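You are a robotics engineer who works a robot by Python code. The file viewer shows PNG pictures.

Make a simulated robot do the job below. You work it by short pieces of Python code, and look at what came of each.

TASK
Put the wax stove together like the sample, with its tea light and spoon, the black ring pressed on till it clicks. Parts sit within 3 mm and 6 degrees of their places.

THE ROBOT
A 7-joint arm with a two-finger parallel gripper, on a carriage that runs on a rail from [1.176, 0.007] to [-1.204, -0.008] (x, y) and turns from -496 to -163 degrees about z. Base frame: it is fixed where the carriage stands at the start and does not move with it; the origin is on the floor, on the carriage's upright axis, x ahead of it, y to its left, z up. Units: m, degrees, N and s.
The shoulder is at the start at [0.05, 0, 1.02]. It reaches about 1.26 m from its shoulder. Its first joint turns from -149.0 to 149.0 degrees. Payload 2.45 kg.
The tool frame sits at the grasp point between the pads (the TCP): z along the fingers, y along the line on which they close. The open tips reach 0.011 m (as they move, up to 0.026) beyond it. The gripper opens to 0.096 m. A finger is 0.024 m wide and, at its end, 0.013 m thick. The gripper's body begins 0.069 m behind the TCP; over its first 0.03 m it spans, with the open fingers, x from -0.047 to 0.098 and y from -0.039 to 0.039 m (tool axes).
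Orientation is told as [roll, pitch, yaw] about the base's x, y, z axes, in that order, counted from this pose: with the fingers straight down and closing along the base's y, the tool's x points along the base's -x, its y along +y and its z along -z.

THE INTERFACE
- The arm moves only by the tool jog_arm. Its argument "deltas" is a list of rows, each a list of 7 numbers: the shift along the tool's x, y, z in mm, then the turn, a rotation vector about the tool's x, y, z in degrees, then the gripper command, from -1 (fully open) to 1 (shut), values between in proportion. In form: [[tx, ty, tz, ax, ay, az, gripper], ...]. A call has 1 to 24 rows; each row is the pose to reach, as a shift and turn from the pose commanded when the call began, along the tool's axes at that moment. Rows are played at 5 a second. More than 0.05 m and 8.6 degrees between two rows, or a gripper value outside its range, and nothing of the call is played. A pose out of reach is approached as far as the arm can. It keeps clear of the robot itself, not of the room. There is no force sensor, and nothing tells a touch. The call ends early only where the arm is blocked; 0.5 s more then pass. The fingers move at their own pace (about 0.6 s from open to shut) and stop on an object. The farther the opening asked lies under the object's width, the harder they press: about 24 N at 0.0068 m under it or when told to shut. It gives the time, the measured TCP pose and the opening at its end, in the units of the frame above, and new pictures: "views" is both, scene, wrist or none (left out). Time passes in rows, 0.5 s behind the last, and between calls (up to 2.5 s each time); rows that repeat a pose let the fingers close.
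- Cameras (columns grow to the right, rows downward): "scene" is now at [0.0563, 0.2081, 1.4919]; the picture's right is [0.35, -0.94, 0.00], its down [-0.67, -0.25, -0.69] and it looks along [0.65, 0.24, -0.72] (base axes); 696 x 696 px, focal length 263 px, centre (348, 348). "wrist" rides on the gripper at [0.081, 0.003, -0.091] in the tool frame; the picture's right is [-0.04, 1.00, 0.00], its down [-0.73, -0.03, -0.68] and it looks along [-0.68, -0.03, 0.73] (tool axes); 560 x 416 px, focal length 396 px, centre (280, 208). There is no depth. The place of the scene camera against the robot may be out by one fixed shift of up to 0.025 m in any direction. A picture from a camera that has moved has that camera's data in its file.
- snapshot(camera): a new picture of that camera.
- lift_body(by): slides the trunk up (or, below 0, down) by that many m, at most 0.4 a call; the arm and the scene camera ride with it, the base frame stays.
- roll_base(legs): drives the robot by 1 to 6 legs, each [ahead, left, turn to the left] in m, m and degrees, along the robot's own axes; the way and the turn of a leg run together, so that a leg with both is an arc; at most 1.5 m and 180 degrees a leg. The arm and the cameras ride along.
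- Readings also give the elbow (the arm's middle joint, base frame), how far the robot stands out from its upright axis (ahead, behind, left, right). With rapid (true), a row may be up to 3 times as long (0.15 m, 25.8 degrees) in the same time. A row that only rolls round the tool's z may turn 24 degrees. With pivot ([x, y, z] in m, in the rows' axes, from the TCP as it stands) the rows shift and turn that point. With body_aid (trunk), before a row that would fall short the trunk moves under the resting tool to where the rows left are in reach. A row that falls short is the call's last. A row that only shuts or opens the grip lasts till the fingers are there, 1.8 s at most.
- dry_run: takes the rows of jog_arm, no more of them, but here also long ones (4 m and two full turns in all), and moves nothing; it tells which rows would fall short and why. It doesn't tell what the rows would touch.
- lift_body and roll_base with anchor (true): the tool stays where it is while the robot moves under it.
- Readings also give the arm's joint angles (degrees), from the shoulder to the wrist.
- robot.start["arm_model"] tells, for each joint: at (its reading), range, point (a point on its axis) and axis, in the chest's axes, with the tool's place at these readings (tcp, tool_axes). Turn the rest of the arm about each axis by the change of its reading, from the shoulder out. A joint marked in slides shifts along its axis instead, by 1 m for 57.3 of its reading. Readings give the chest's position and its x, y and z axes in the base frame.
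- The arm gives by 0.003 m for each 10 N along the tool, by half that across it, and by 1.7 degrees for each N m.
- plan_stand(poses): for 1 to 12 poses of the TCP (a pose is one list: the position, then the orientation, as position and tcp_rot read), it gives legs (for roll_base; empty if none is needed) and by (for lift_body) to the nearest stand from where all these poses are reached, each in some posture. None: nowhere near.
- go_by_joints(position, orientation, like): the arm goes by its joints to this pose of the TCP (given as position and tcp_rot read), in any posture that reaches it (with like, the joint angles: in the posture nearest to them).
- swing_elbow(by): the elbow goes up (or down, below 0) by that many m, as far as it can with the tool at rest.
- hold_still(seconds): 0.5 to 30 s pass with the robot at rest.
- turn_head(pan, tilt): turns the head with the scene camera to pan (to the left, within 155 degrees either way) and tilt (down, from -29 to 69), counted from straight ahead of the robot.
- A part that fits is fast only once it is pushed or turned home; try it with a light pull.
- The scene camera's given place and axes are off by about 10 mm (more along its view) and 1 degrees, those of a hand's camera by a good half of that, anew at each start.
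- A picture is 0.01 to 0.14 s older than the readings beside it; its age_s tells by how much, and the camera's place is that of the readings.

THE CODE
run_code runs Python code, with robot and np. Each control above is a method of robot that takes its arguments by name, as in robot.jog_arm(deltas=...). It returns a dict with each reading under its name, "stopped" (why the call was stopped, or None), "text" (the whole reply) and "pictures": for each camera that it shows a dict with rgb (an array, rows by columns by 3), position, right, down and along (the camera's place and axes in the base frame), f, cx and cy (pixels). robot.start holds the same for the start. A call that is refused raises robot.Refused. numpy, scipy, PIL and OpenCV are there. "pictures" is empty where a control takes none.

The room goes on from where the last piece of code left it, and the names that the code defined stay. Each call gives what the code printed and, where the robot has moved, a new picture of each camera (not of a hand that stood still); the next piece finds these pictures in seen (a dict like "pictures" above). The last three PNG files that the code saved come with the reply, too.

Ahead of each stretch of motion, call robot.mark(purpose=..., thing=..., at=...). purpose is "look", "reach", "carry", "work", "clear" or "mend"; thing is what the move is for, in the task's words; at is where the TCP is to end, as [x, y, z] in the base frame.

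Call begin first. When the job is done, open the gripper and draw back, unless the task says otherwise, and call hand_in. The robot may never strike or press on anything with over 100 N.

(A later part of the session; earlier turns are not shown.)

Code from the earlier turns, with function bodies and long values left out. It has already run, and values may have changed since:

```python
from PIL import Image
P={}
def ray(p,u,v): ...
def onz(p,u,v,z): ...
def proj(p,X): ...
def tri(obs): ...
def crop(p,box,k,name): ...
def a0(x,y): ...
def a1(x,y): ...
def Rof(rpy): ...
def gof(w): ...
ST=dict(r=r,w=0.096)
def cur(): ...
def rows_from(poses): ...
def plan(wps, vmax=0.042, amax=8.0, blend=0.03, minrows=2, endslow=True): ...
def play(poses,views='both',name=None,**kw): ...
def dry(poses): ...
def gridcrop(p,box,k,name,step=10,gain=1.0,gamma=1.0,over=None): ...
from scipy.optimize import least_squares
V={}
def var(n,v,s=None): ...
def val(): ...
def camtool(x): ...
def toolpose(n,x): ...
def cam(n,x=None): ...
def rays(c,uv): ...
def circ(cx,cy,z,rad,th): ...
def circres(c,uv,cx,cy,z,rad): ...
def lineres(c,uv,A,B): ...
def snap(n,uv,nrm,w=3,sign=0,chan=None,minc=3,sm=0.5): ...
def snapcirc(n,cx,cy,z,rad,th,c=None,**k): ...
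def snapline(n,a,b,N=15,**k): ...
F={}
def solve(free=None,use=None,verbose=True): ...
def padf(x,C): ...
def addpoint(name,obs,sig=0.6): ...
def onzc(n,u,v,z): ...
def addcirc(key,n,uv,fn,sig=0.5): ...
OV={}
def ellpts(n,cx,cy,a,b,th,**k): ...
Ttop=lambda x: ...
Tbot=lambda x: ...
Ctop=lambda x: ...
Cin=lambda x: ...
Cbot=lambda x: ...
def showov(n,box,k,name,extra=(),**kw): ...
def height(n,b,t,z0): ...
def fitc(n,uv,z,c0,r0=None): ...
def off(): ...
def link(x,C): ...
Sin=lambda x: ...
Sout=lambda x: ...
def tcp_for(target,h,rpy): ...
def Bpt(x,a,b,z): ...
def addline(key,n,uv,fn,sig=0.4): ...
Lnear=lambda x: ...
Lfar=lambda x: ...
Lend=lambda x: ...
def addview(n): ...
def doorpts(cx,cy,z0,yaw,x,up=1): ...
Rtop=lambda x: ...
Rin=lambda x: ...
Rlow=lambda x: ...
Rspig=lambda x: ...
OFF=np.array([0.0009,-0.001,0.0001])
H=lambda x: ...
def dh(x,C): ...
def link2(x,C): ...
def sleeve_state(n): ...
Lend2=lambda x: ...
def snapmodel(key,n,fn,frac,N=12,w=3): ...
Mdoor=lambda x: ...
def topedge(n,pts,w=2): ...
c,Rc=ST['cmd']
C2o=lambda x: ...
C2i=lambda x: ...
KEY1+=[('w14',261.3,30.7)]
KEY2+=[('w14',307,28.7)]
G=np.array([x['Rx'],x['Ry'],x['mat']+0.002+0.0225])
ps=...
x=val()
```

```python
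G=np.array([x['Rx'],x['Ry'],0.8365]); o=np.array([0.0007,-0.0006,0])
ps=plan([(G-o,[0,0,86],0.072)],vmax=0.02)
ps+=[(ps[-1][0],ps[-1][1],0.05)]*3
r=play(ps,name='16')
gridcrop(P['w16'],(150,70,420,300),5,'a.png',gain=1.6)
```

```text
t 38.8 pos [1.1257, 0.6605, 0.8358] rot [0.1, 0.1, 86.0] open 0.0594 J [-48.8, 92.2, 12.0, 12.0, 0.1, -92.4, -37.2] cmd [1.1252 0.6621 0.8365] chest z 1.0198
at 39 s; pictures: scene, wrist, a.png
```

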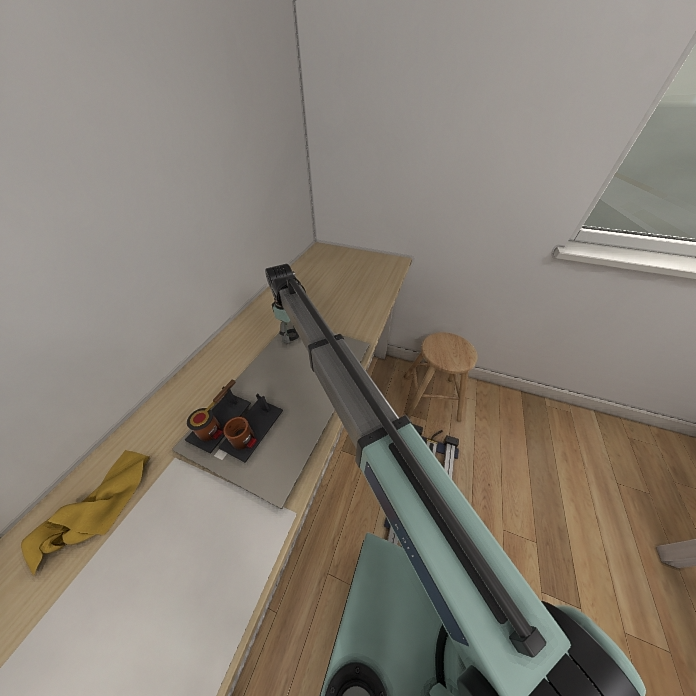

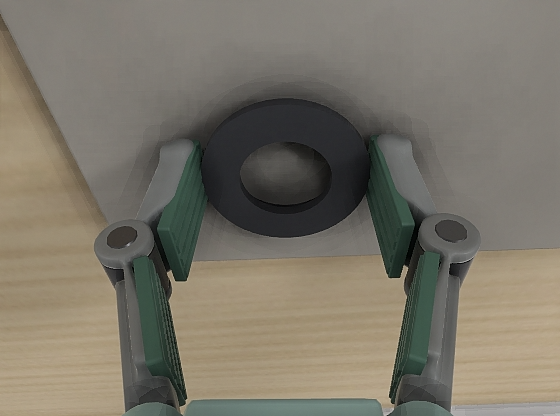

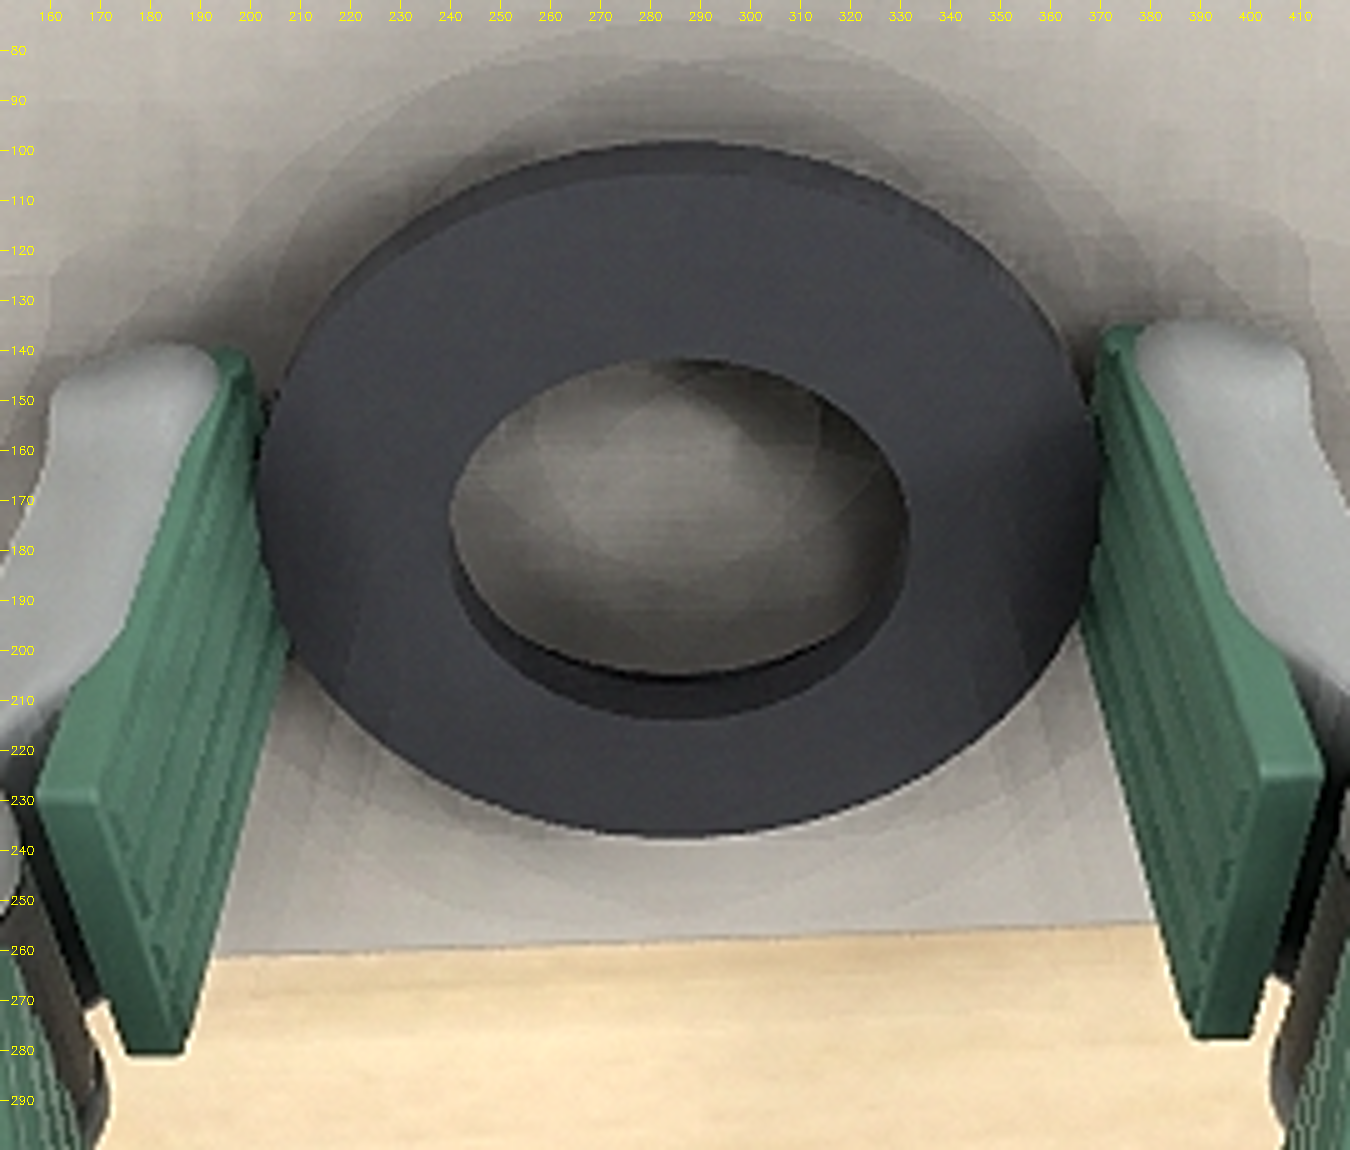

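```python
addview('w16')
var('hRx',0);var('hRy',0);var('hRz',0.015)
hRo=lambda x:(x['hRx'],x['hRy'],x['hRz'],x['Rr']);hRi=lambda x:(x['hRx'],x['hRy'],x['hRz'],x['Rri']);hRl=lambda x:(x['hRx'],x['hRy'],x['hRz']+x['Rfl'],x['Rr'])
addcirc('hRo','tool',ellpts('w16',286,170.8,84.5,66.3,np.r_[35:146:8],sign=1,w=3),hRo)
addcirc('hRl','tool',ellpts('w16',286,165,83.5,67,np.r_[215:326:8],sign=1,w=3),hRl)
addcirc('hRi','tool',np.r_[ellpts('w16',286,177.6,46,36.2,np.r_[185:251:10],sign=-1,w=2.5),ellpts('w16',286,177.6,46,36.2,np.r_[50:131:10],sign=1,w=2,minc=1.5)],hRi)
def link3(x,C):
    t,Rm=toolpose('w16',x); d=Rm.T@(np.array([x['Rx'],x['Ry'],x['mat']+x['Rh']])-t)-[x['hRx'],x['hRy'],x['hRz']]
    return np.r_[d/[0.0003,0.002,0.0003],x['hRy']/0.0002]
F['link3']=link3
solve(verbose=False); x=val()
print({k:round(float(np.sqrt(np.mean(np.square(f(x,lambda n:cam(n,x)))))),2) for k,f in F.items() if k[:2]=='hR'},{k:round(x[k],4) for k in ['hRx','hRy','hRz','C2x','C2y','C2z']})
T=tcp_for([x['C2x'],x['C2y'],x['C2z']+0.006],[x['hRx'],x['hRy'],x['hRz']+x['Rh']],[0,0.1,86]); print(T)
o2=toolpose('w14',x)[0]-np.array([0.7318,0.5825,0.9251]); o12=toolpose('w12',x)[0]-np.array([0.7317,0.5826,0.8794]); print(o2,o12)
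robot.mark(purpose='carry',thing='black ring',at=(T-[0,0,0.011]).round(4).tolist())
c=ST['cmd'][0]; Tc=T-[0.001,-0.0012,0]
ps=plan([([c[0]-0.01,c[1],0.94],[0,0,86],0.05),([Tc[0]+0.01,Tc[1]+0.002,0.95],[0,0,86],0.05),(Tc,[0,0,86],0.05)],vmax=0.04,blend=0.05)
r=play(ps,name='17')
gridcrop(P['w17'],(150,0,420,300),5,'a.png',gain=1.6)
```

```text
{'hRo': 0.24, 'hRl': 0.15, 'hRi': 0.28} {'hRx': np.float64(-0.0002), 'hRy': np.float64(0.0), 'hRz': np.float64(0.0149), 'C2x': np.float64(0.7328), 'C2y': np.float64(0.5802), 'C2z': np.float64(0.8823)}
[0.7328 0.58   0.9128]
[ 0.0012 -0.0019 -0.0008] [ 0.0012 -0.0011  0.001 ]
t 42.3 pos [0.7336, 0.5804, 0.9103] rot [0.0, 0.1, 86.0] open 0.0594 J [-72.3, 100.0, 4.5, 4.5, 0.1, -100.2, -13.7] cmd [0.7318 0.5812 0.9128] chest z 1.0198
at 42 s; pictures: scene, wrist, a.png
```

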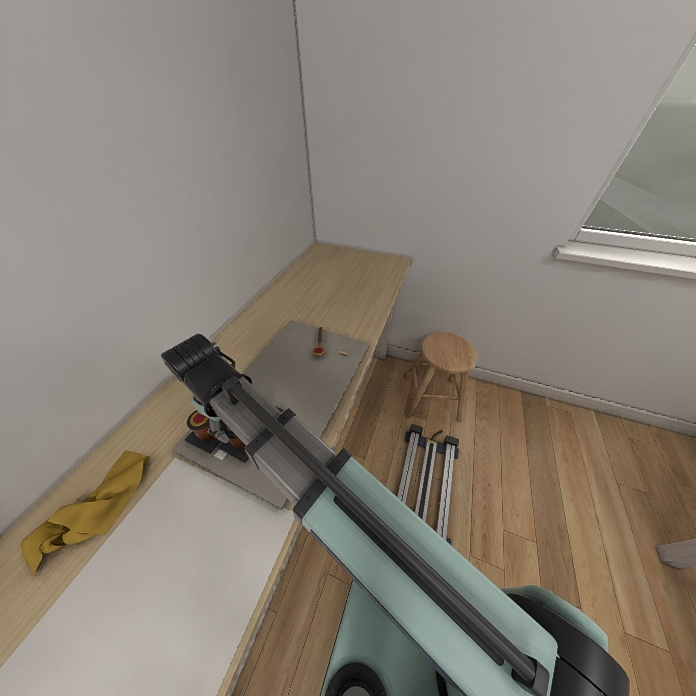

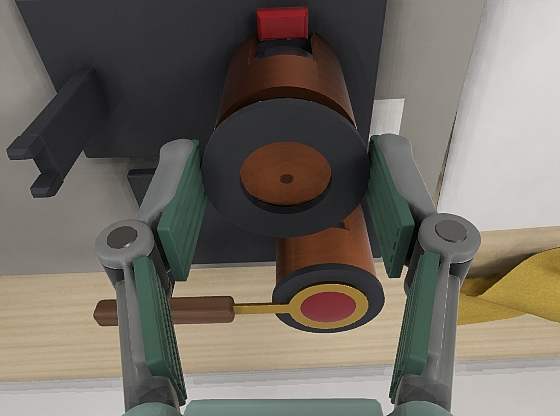

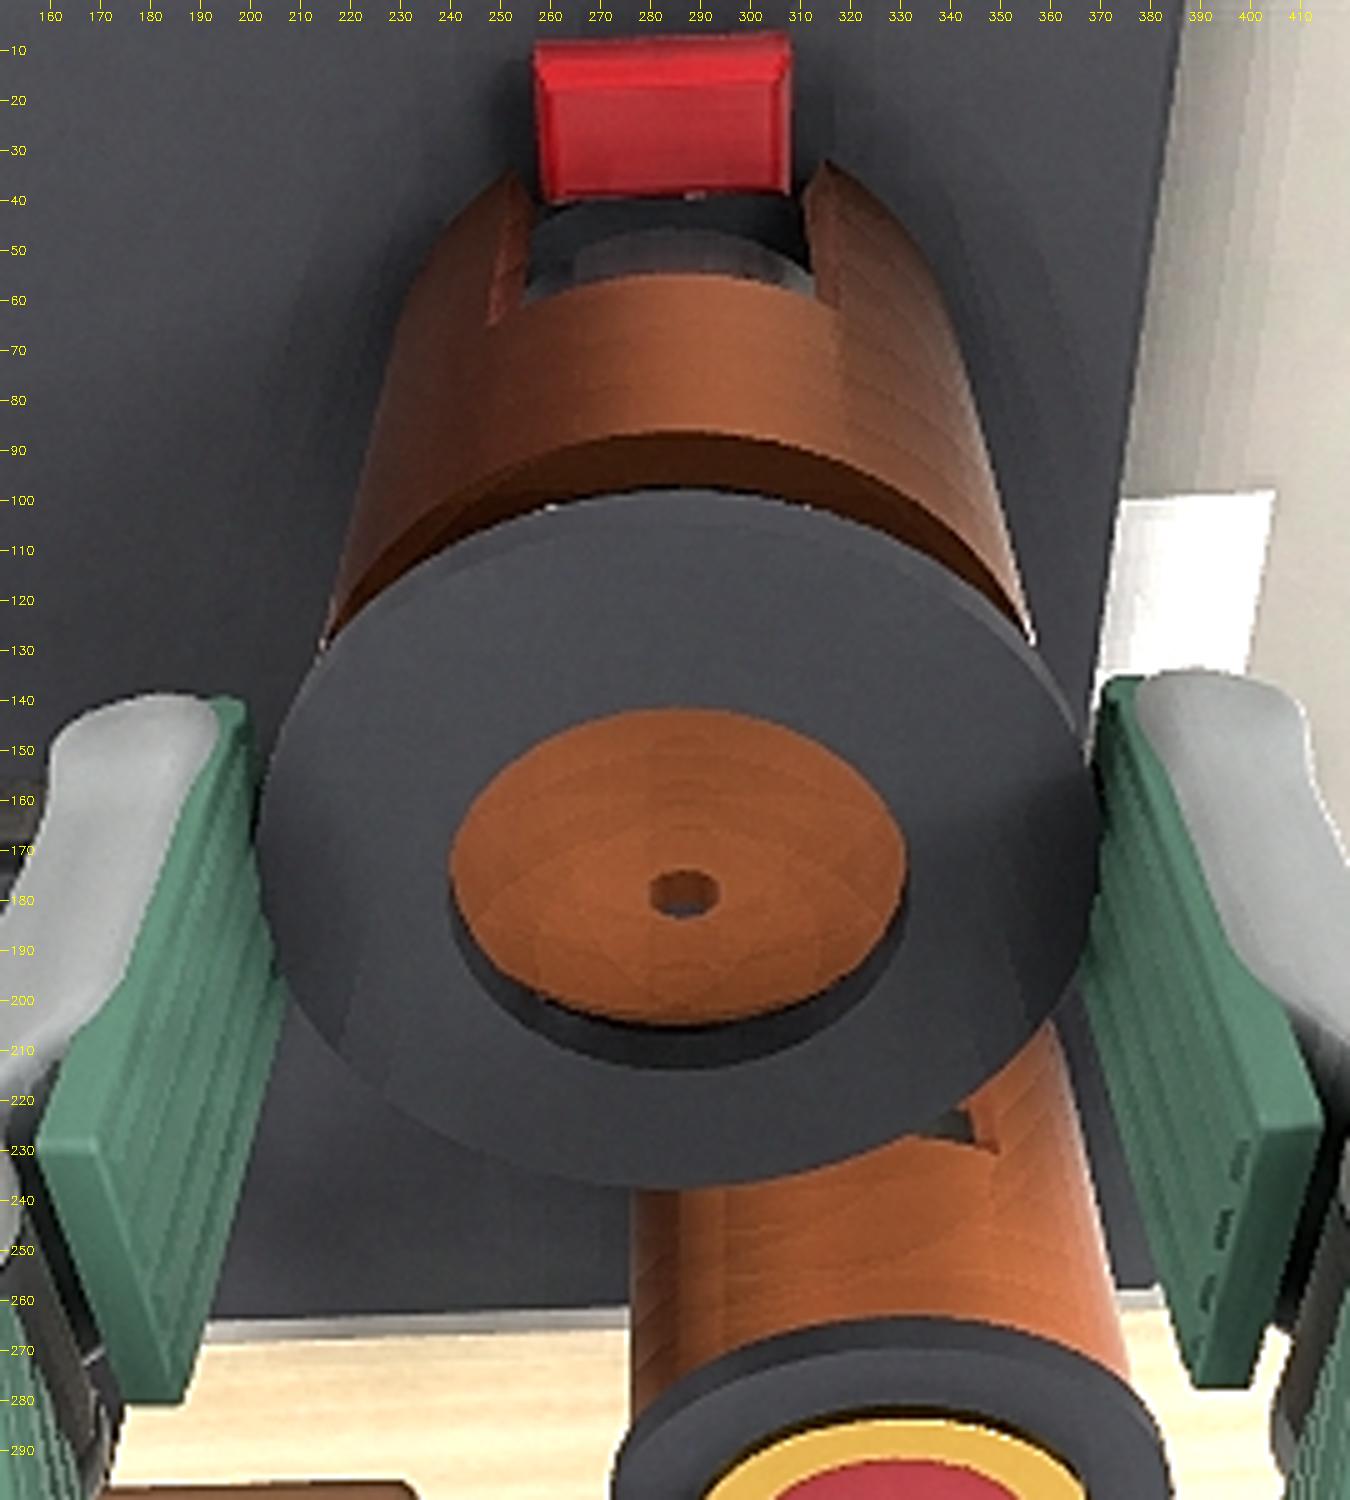

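```python
def addview(n,s=0.0009):
    for i in range(3): var(f'{n}t{i}',0,s); var(f'{n}r{i}',0,0.06)
def freevars(*pre): return [k for k in V if k.startswith(pre)]
def rms(sel):
    x=val(); print({k:round(float(np.sqrt(np.mean(np.square(f(x,lambda n:cam(n,x)))))),2) for k,f in F.items() if sel(k)})
addview('w17')
addcirc('C2o17','w17',ellpts('w17',285.5,150,75,64,np.r_[205:336:7],sign=1,chan=[1,0,0],w=4),C2o)
addline('Lf17','w17',snapline('w17',(90,157.7),(125,157),N=7,w=2),Lfar)
addline('Le17','w17',snapline('w17',(386,5),(370,128),N=15),Lend)
addline('Lg17','w17',snapline('w17',(20,10),(52,84),N=10,w=4),Lend2)
KEY1+=[('w17',258.7,40.5)];KEY2+=[('w17',308,38.5)];addpoint('key1',KEY1);addpoint('key2',KEY2)
addpoint('Chole',[('w14',287,162),('w17',286.8,178.6)])
var('MRx',0.7193);var('MRy',0.6764);var('MRz',0.886)
MRo=lambda x:(x['MRx'],x['MRy'],x['MRz'],x['Rr']); MRl=lambda x:(x['MRx'],x['MRy'],x['MRz']-x['Rfl'],x['Rr'])
for n in ['w8','w14','w17','w11','w12']:
    addcirc('MRo'+n,n,snapcirc(n,*MRo(val()),np.r_[35:136:10],sign=1,w=3,minc=8),MRo)
    addcirc('MRl'+n,n,snapcirc(n,*MRl(val()),np.r_[225:306:10],sign=1,chan=[1,0,0],w=3,minc=5),MRl)
solve(verbose=False); rms(lambda k:'17' in k or 'key' in k or 'MR' in k); x=val()
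print({k:round(x[k],4) for k in ['MRx','MRy','MRz','Mx','My','Mz','C2x','C2y','C2z','Rh','Rfl']})
def ring_state(n):
    x=val(); t,Rm=toolpose(n,x)
    print('flange underside minus rim centre',t+Rm@[x['hRx'],x['hRy'],x['hRz']+x['Rfl']]-np.array(C2o(x)[:3]),'tool',t,'minus cmd',t-ST['cmd'][0])
ring_state('w17')
showov('w17',(0,0,560,416),3,'a.png',gain=1.4,step=20)
```

```text
{'key1': 0.38, 'key2': 0.5, 'C2o17': 1.17, 'Lf17': 0.44, 'Le17': 0.16, 'Lg17': 0.24, 'MRow8': 0.2, 'MRlw8': 0.29, 'MRow14': 0.3, 'MRlw14': 0.27, 'MRow17': 0.25, 'MRlw17': 0.27, 'MRow11': 0.25, 'MRlw11': 1.43, 'MRow12': 0.18, 'MRlw12': 0.29}
{'MRx': np.float64(0.7198), 'MRy': np.float64(0.6762), 'MRz': np.float64(0.8858), 'Mx': np.float64(0.7196), 'My': np.float64(0.677), 'Mz': np.float64(0.8211), 'C2x': np.float64(0.7329), 'C2y': np.float64(0.5802), 'C2z': np.float64(0.8824), 'Rh': np.float64(0.0096), 'Rfl': np.float64(0.0039)}
flange underside minus rim centre [0.0001 0.0009 0.0099] tool [0.733  0.581  0.9111] minus cmd [ 0.0013 -0.0002 -0.0017]
at 42 s; pictures: a.png
```

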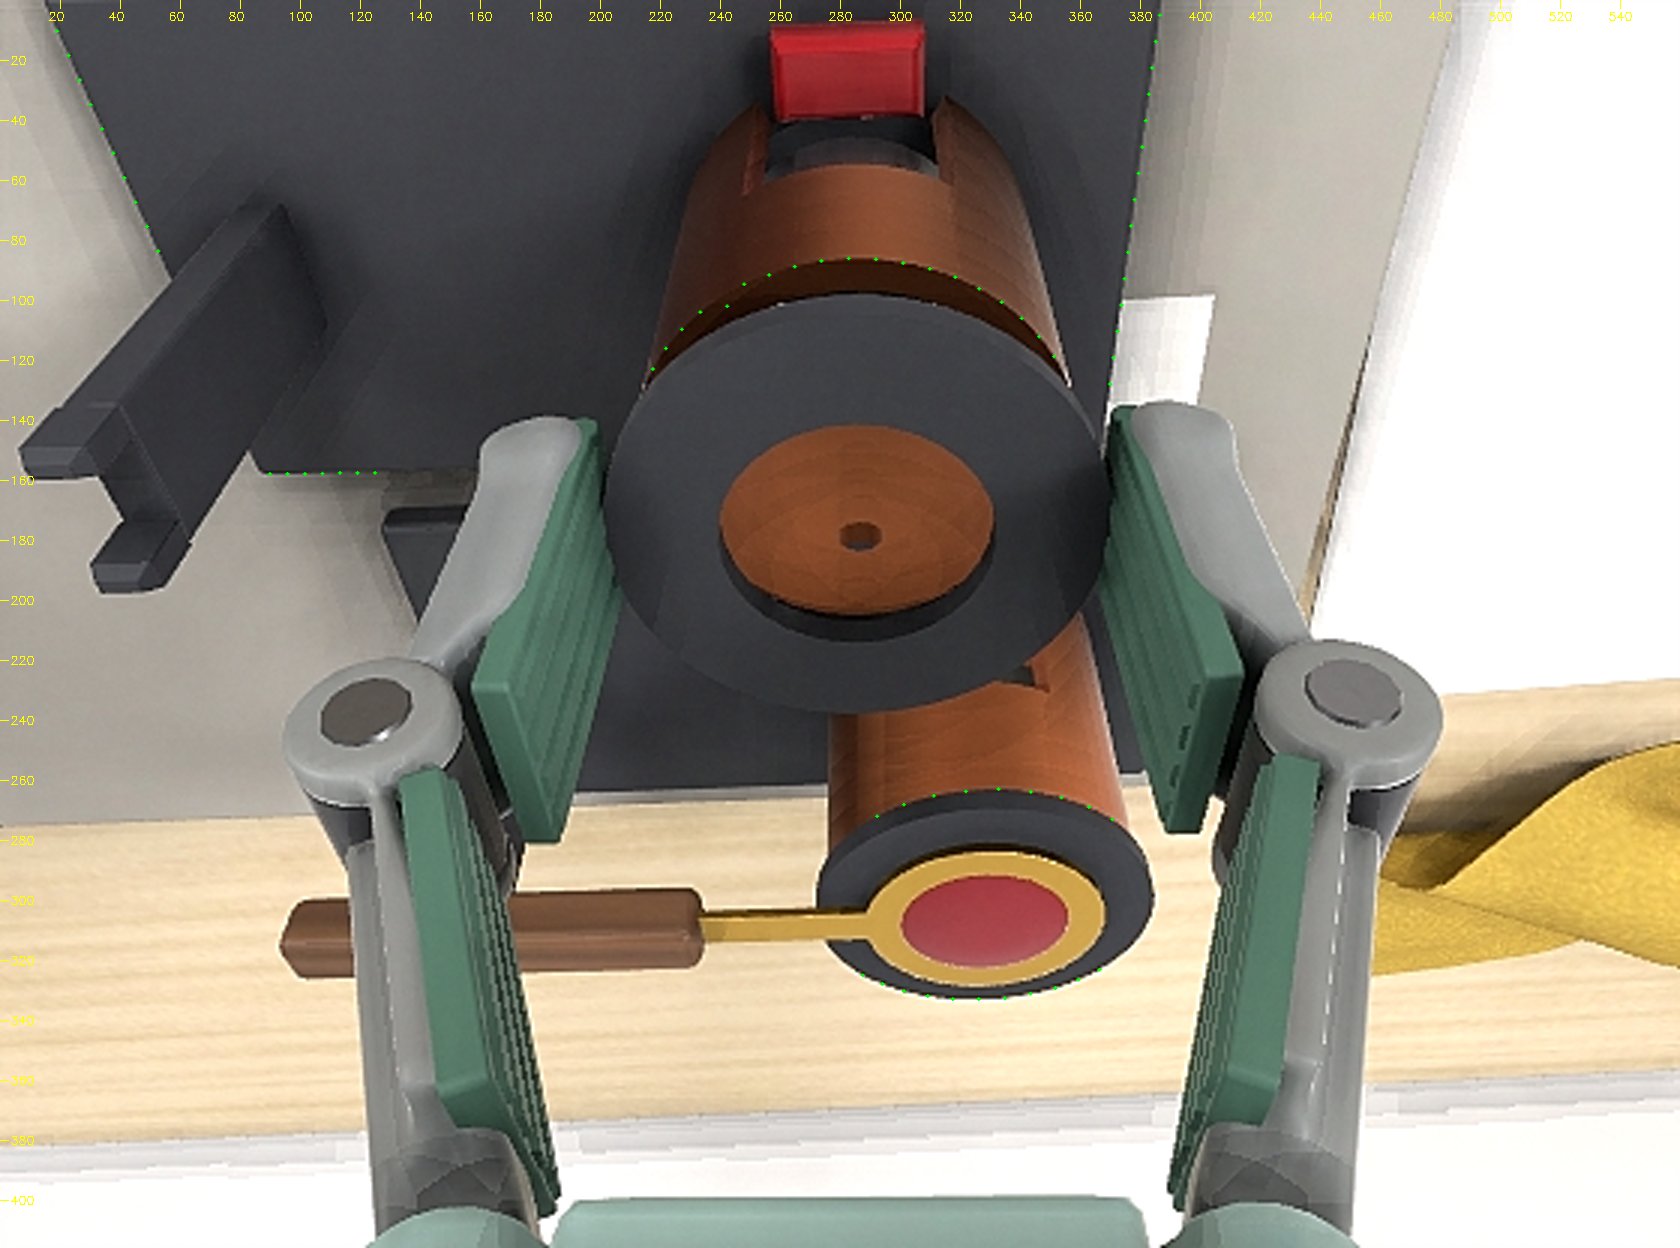

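```python
addcirc('C2o17','w17',OV['w17']['C2o17'][np.abs(circres(cam('w17'),OV['w17']['C2o17'],*C2o(val())))<1],C2o); F.pop('MRlw11')
solve(verbose=False); ring_state('w17')
c,Rc=ST['cmd']
ps=[(c+np.array(d),Rc,0.05) for d in [(-0.0001,-0.0004,-0.002),(-0.0001,-0.0006,-0.005),(-0.0001,-0.0006,-0.008),(-0.0001,-0.0006,-0.0105),(-0.0001,-0.0006,-0.0118)]]
r=play(ps,name='18')
gridcrop(P['w18'],(150,0,420,300),5,'a.png',gain=1.6)
def plateview(n,lines=('Lf','Le','Lg')):
    addview(n,0.0012)
    for it in range(2):
        c=cam(n); x=val()
        for key,fn,A,B in [('Lf',Lfar,Bpt(x,0.111,x['Bf'],x['pl']),Bpt(x,0.093,x['Bf'],x['pl'])),('Le',Lend,Bpt(x,-x['Be'],-0.033,x['pl']),Bpt(x,-x['Be'],0.012,x['pl'])),('Lg',Lend2,Bpt(x,x['Bl'],-0.034,x['pl']),Bpt(x,x['Bl'],-0.005,x['pl']))]:
            if key in lines:
                a,b=proj(c,np.array([A,B])); uv=snapline(n,a,b,N=10,w=5 if it==0 else 2.5,minc=5)
                if len(uv)>2: addline(key+n,n,uv,fn)
        solve(free=freevars(n+'t',n+'r'),use=[k for k in F if k.endswith(n)],verbose=False)
    rms(lambda k:k.endswith(n))
plateview('w18'); ring_state('w18')
```

```text
flange underside minus rim centre [0.0001 0.001  0.0099] tool [0.733  0.581  0.9111] minus cmd [ 0.0012 -0.0002 -0.0017]
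t 43.5 pos [0.7318, 0.5801, 0.9016] rot [0.0, 0.1, 86.0] open 0.0594 J [-72.4, 99.3, 4.4, 4.4, 0.1, -99.4, -13.7] cmd [0.7317 0.5806 0.901 ] chest z 1.0198
{'Lfw18': 0.22, 'Lew18': 0.16, 'Lgw18': 0.2}
flange underside minus rim centre [-0.0007 -0.0004  0.001 ] tool [0.7322 0.5796 0.9022] minus cmd [ 0.0005 -0.001   0.0012]
at 44 s; pictures: scene, wrist, a.png
```

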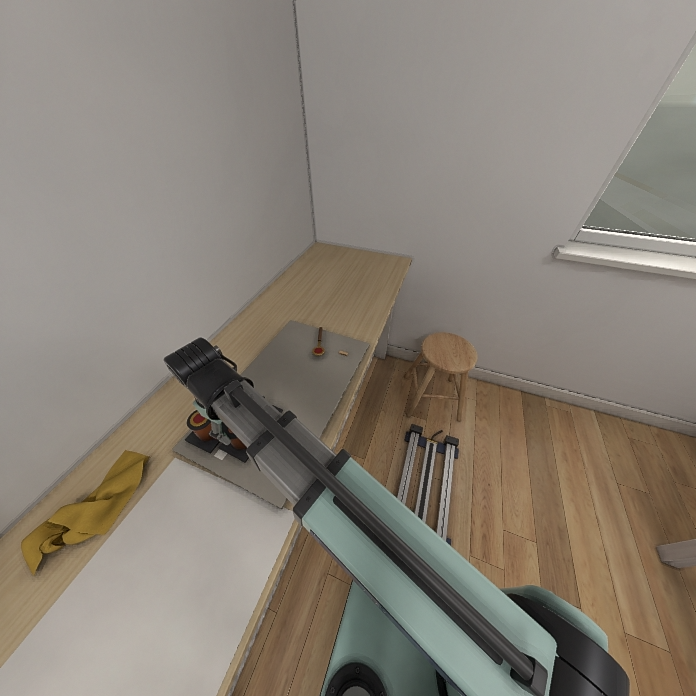

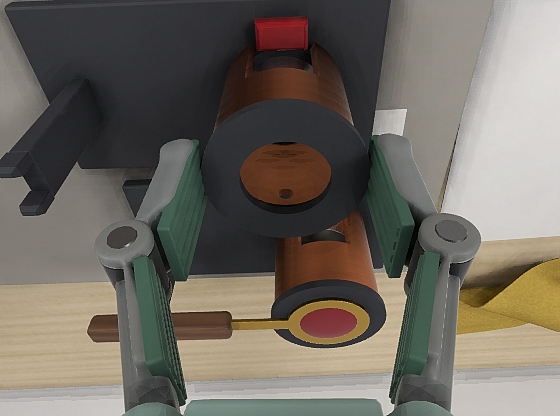

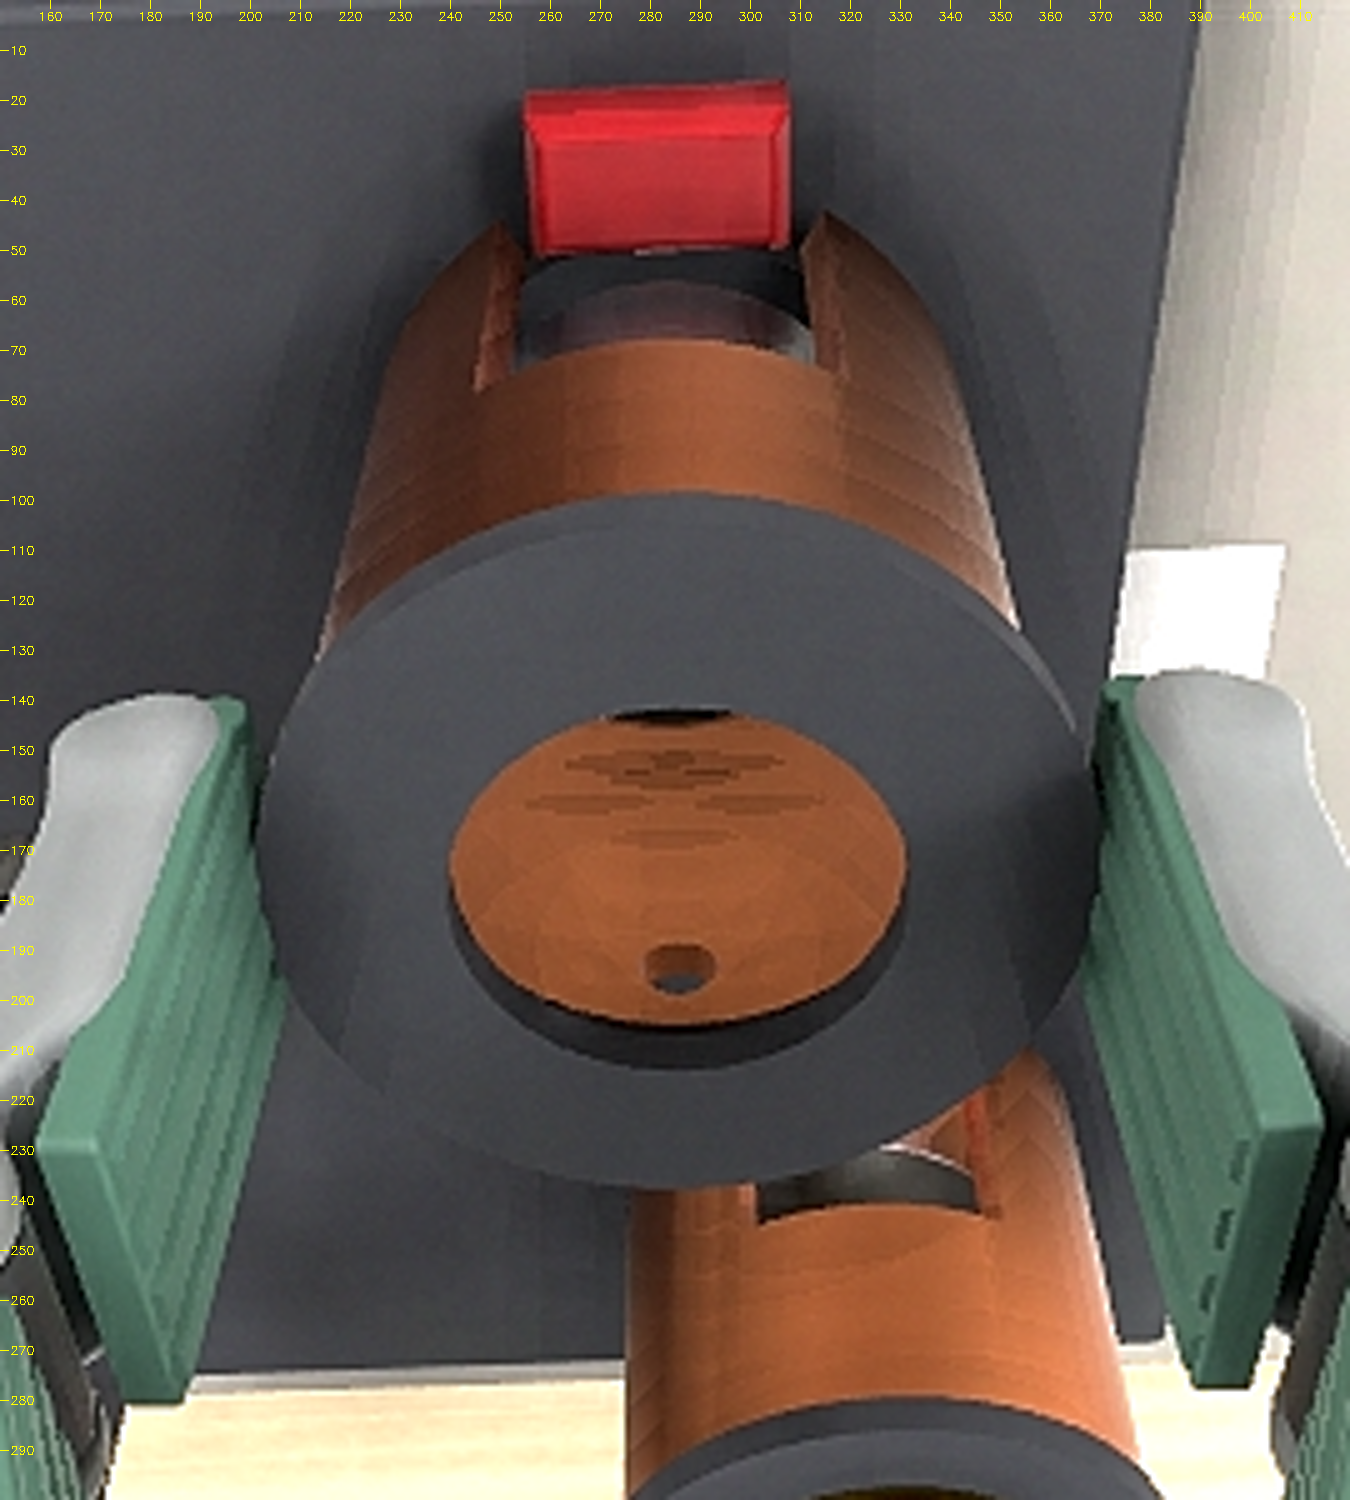

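```python
c,Rc=ST['cmd']; c18=c.copy()
robot.mark(purpose='work',thing='black ring (press on till it clicks)',at=[0.7328,0.580,0.901])
ps=[(c+np.array([0.0003,0.0002,dz]),Rc,0.05) for dz in (-0.002,-0.0045,-0.0065,-0.008,-0.008)]
r=play(ps,name='19')
gridcrop(P['w19'],(150,0,420,300),5,'a.png',gain=1.6)
plateview('w19'); ring_state('w19')
```

```text
t 44.7 pos [0.7318, 0.5793, 0.8986] rot [0.1, 0.0, 85.8] open 0.0591 J [-72.3, 98.8, 4.4, 4.4, 0.1, -98.9, -13.7] cmd [0.732  0.5808 0.893 ] chest z 1.0211
{'Lfw19': 0.3, 'Lew19': 0.14, 'Lgw19': 0.18}
flange underside minus rim centre [-0.0002 -0.0001 -0.0031] tool [0.7327 0.5799 0.898 ] minus cmd [ 0.0007 -0.001   0.0051]
at 45 s; pictures: scene, wrist, a.png
```

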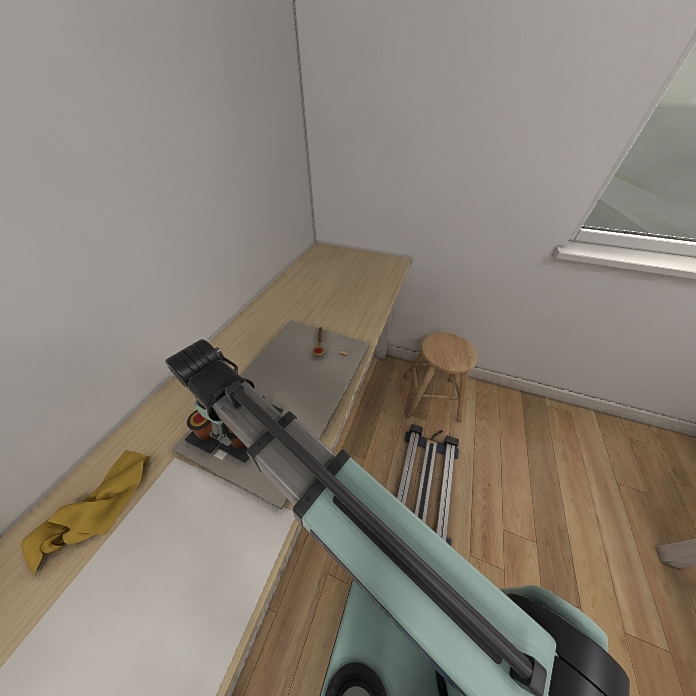

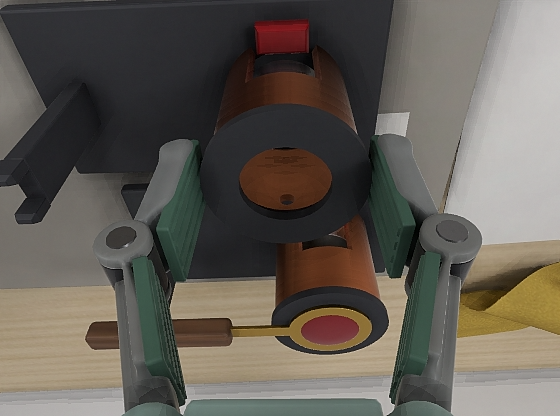

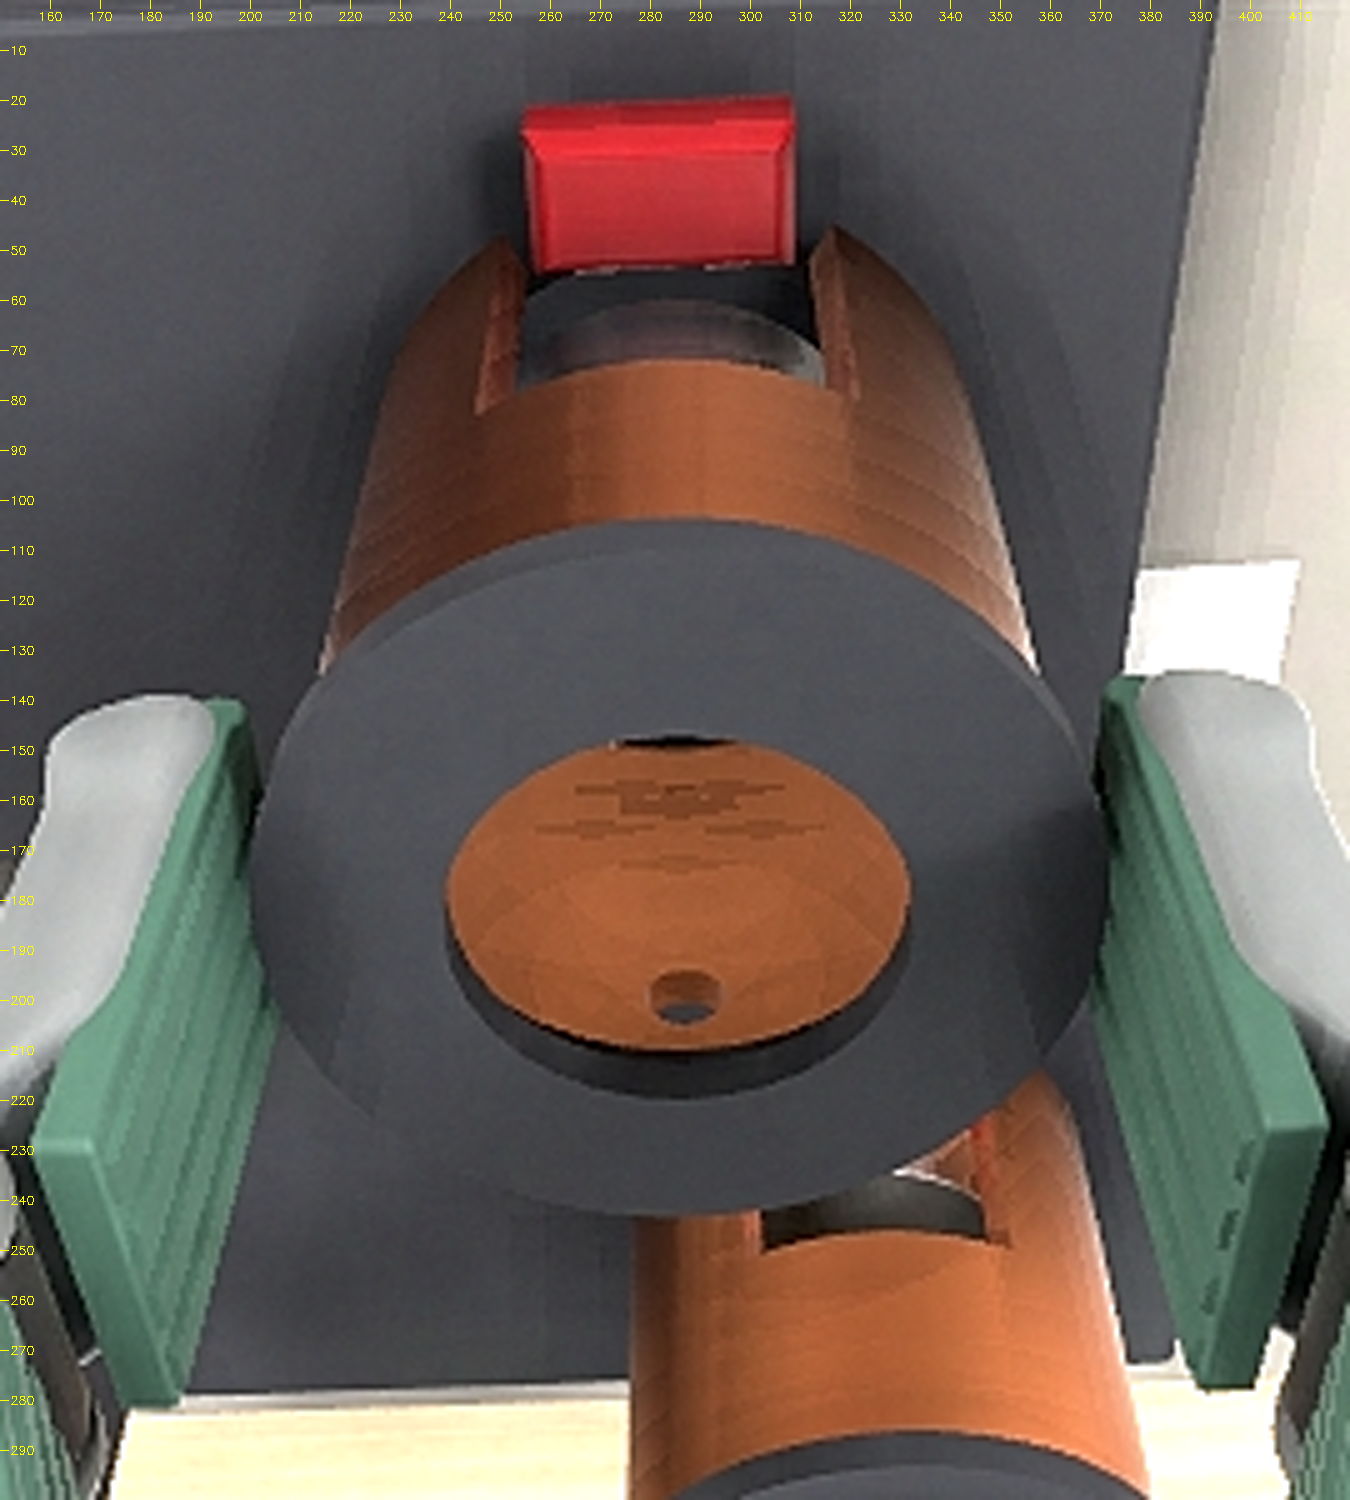

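```python
def ringfit(n,guess):
    # ring top centre in the tool frame, from the inner and outer edges
    c=cam('tool'); x=val(); q=np.array(guess,float)
    for it in range(3):
        w=4 if it==0 else 2
        e1=snapcirc(n,q[0],q[1],q[2],x['Rri'],np.r_[-70:-20:8,22:72:8],c=c,sign=-1,chan=[1,0,0],w=w,minc=5)
        e2=snapcirc(n,q[0],q[1],q[2]+x['Rfl'],x['Rr'],np.r_[-50:51:8],c=c,sign=1,chan=[1,0,0],w=w,minc=5)
        e3=snapcirc(n,q[0],q[1],q[2],x['Rri'],np.r_[130:231:10],c=c,sign=1,w=w,minc=1.5)
        e4=snapcirc(n,q[0],q[1],q[2],x['Rr'],np.r_[140:176:8],c=c,sign=1,chan=[1,0,0],w=w,minc=5)
        f=lambda q:np.r_[circres(c,e1,*q,x['Rri']),circres(c,e2,q[0],q[1],q[2]+x['Rfl'],x['Rr']),circres(c,e3,*q,x['Rri']),circres(c,e4,*q,x['Rr'])]
        s=least_squares(f,q,x_scale=0.001,loss='soft_l1',f_scale=0.5); q=s.x
    OV.setdefault(n,{})['ring']=np.r_[e1,e2,e3,e4]
    return q,np.sqrt(np.mean(s.fun**2))
def doorz(n,q):
    # height of the doorway's lintel (tool z) if the sleeve is coaxial with the ring
    c=cam('tool'); x=val(); z=q[2]+x['Rfl']+H(x)-x['Cdh']
    e=snapcirc(n,q[0],q[1],z,x['Cr'],np.r_[-22:23:4],c=c,sign=-1,chan=[1,0,-1],w=4,minc=4); OV[n]['door']=e
    s=least_squares(lambda zz:circres(c,e,q[0],q[1],zz[0],x['Cr']),[z],x_scale=0.001,loss='soft_l1',f_scale=0.5)
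    return s.x[0]-z
for n,g in [('w17',[0,0,0.015]),('w18',[0,0,0.015]),('w19',[0,0,0.012])]:
    q,e=ringfit(n,g); t,Rm=toolpose(n,val()); print(n,q,round(e,2),'ring top in base',t+Rm@q,'gap by lintel',doorz(n,q) if n!='w17' else None)
showov('w19',(180,0,400,260),5,'a.png',gain=1.6)
```

```text
w17 [0.0004 0.0001 0.0142] 0.41 ring top in base [0.7329 0.5806 0.8968] gap by lintel None
w18 [-0.0001  0.0001  0.0148] 0.14 ring top in base [0.7321 0.5797 0.8874] gap by lintel 0.0003876820065392139
w19 [-0.0002  0.0001  0.0117] 0.25 ring top in base [0.7327 0.5801 0.8864] gap by lintel 9.63563991763644e-05
at 45 s; pictures: a.png
```

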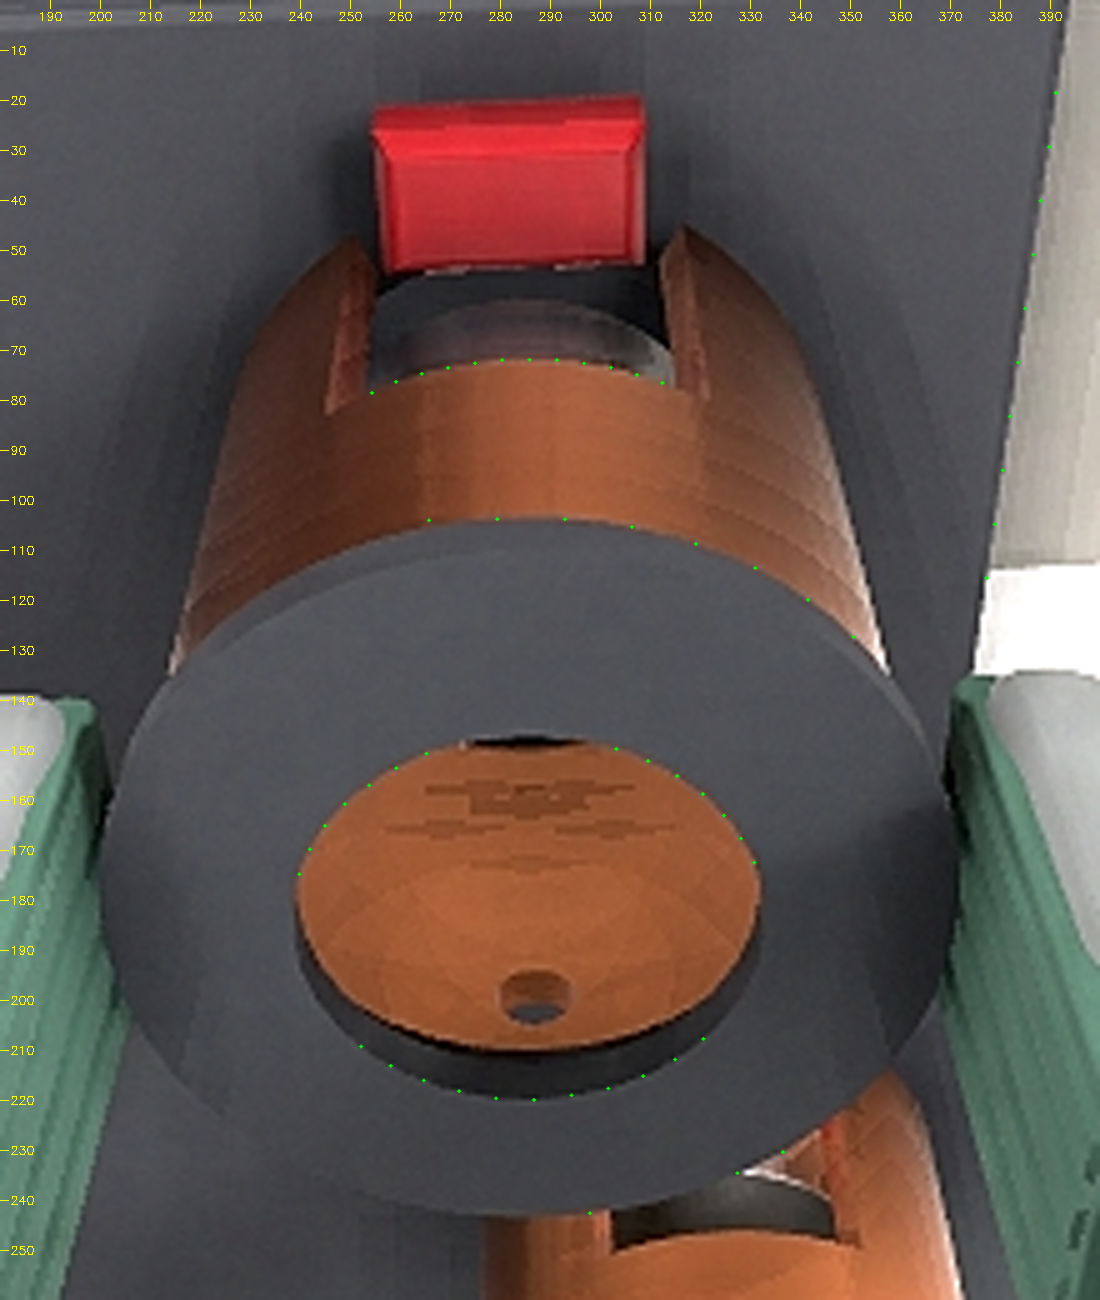

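```python
c,Rc=ST['cmd']
robot.mark(purpose='work',thing='black ring (light test pull)',at=[0.7327,0.580,0.901])
ps=[(np.array([c[0],c[1],z]),Rc,0.05) for z in (0.896,0.899,0.901,0.9015)]
r=play(ps,name='20')
plateview('w20')
n='w20'; q,e=ringfit(n,[0,0,0.012]); t,Rm=toolpose(n,val()); print(n,t,q,round(e,2),'ring top in base',t+Rm@q,'gap by lintel',doorz(n,q))
A=gridcrop(P['w19'],(190,0,380,250),4,None,gain=1.6);B=gridcrop(P['w20'],(190,0,380,250),4,None,gain=1.6)
Image.fromarray(np.hstack([A,B])).save('a.png')
```

```text
t 45.8 pos [0.7334, 0.5802, 0.9005] rot [0.0, 0.1, 85.9] open 0.0591 J [-72.3, 99.1, 4.4, 4.4, 0.1, -99.3, -13.7] cmd [0.732  0.5808 0.9015] chest z 1.0199
{'Lfw20': 0.25, 'Lew20': 0.2, 'Lgw20': 0.14}
w20 [0.7325 0.5798 0.8995] [-0.0001  0.0001  0.0112] 0.23 ring top in base [0.7325 0.5799 0.8883] gap by lintel -0.00018469918186880818
at 46 s; pictures: scene, wrist, a.png
```

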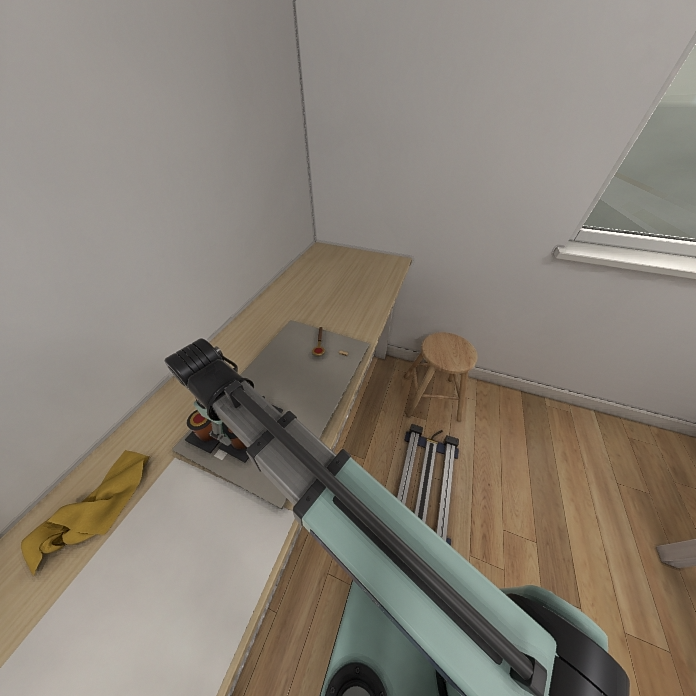

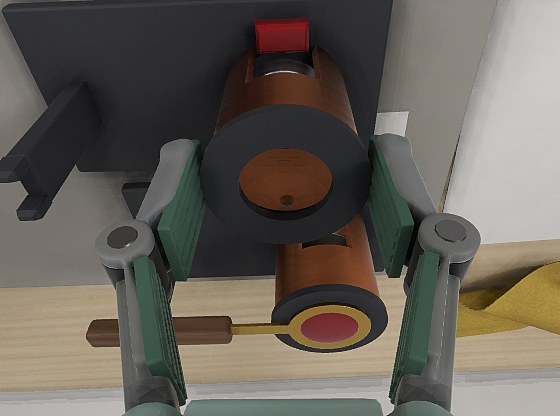

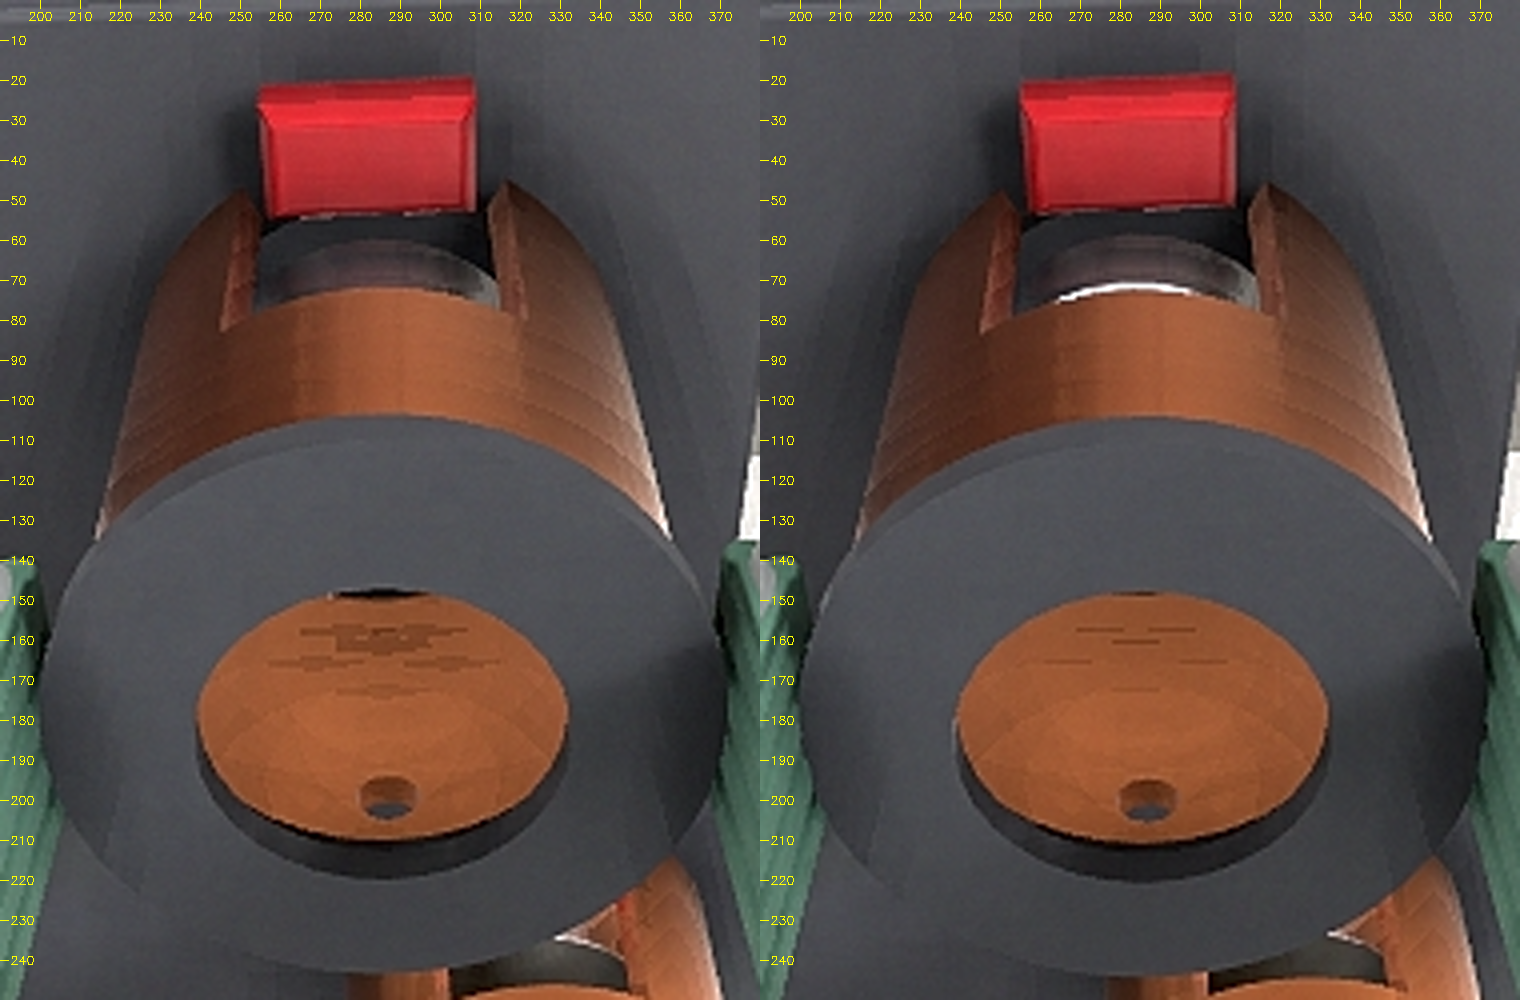

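```python
c,Rc=ST['cmd']
robot.mark(purpose='clear',thing='black ring',at=[0.733,0.580,0.94])
ps=[(np.array([c[0],c[1],z]),Rc,w) for z,w in [(0.898,0.05),(0.8955,0.05),(0.8955,0.05),(0.8965,0.066),(0.8975,0.074),(0.901,0.076),(0.912,0.076),(0.928,0.074),(0.938,0.072),(0.941,0.07)]]
r=play(ps,name='21')
plateview('w21')
showov('w21',(0,0,560,416),3,'a.png',gain=1.4,step=20)
```

```text
t 48.4 pos [0.7327, 0.5799, 0.9427] rot [0.0, 0.0, 85.9] open 0.0695 J [-72.4, 102.8, 4.6, 4.6, 0.1, -102.9, -13.6] cmd [0.732  0.5808 0.941 ] chest z 1.02
{'Lfw21': 0.27, 'Lew21': 0.12, 'Lgw21': 0.1}
at 48 s; pictures: scene, wrist, a.png
```

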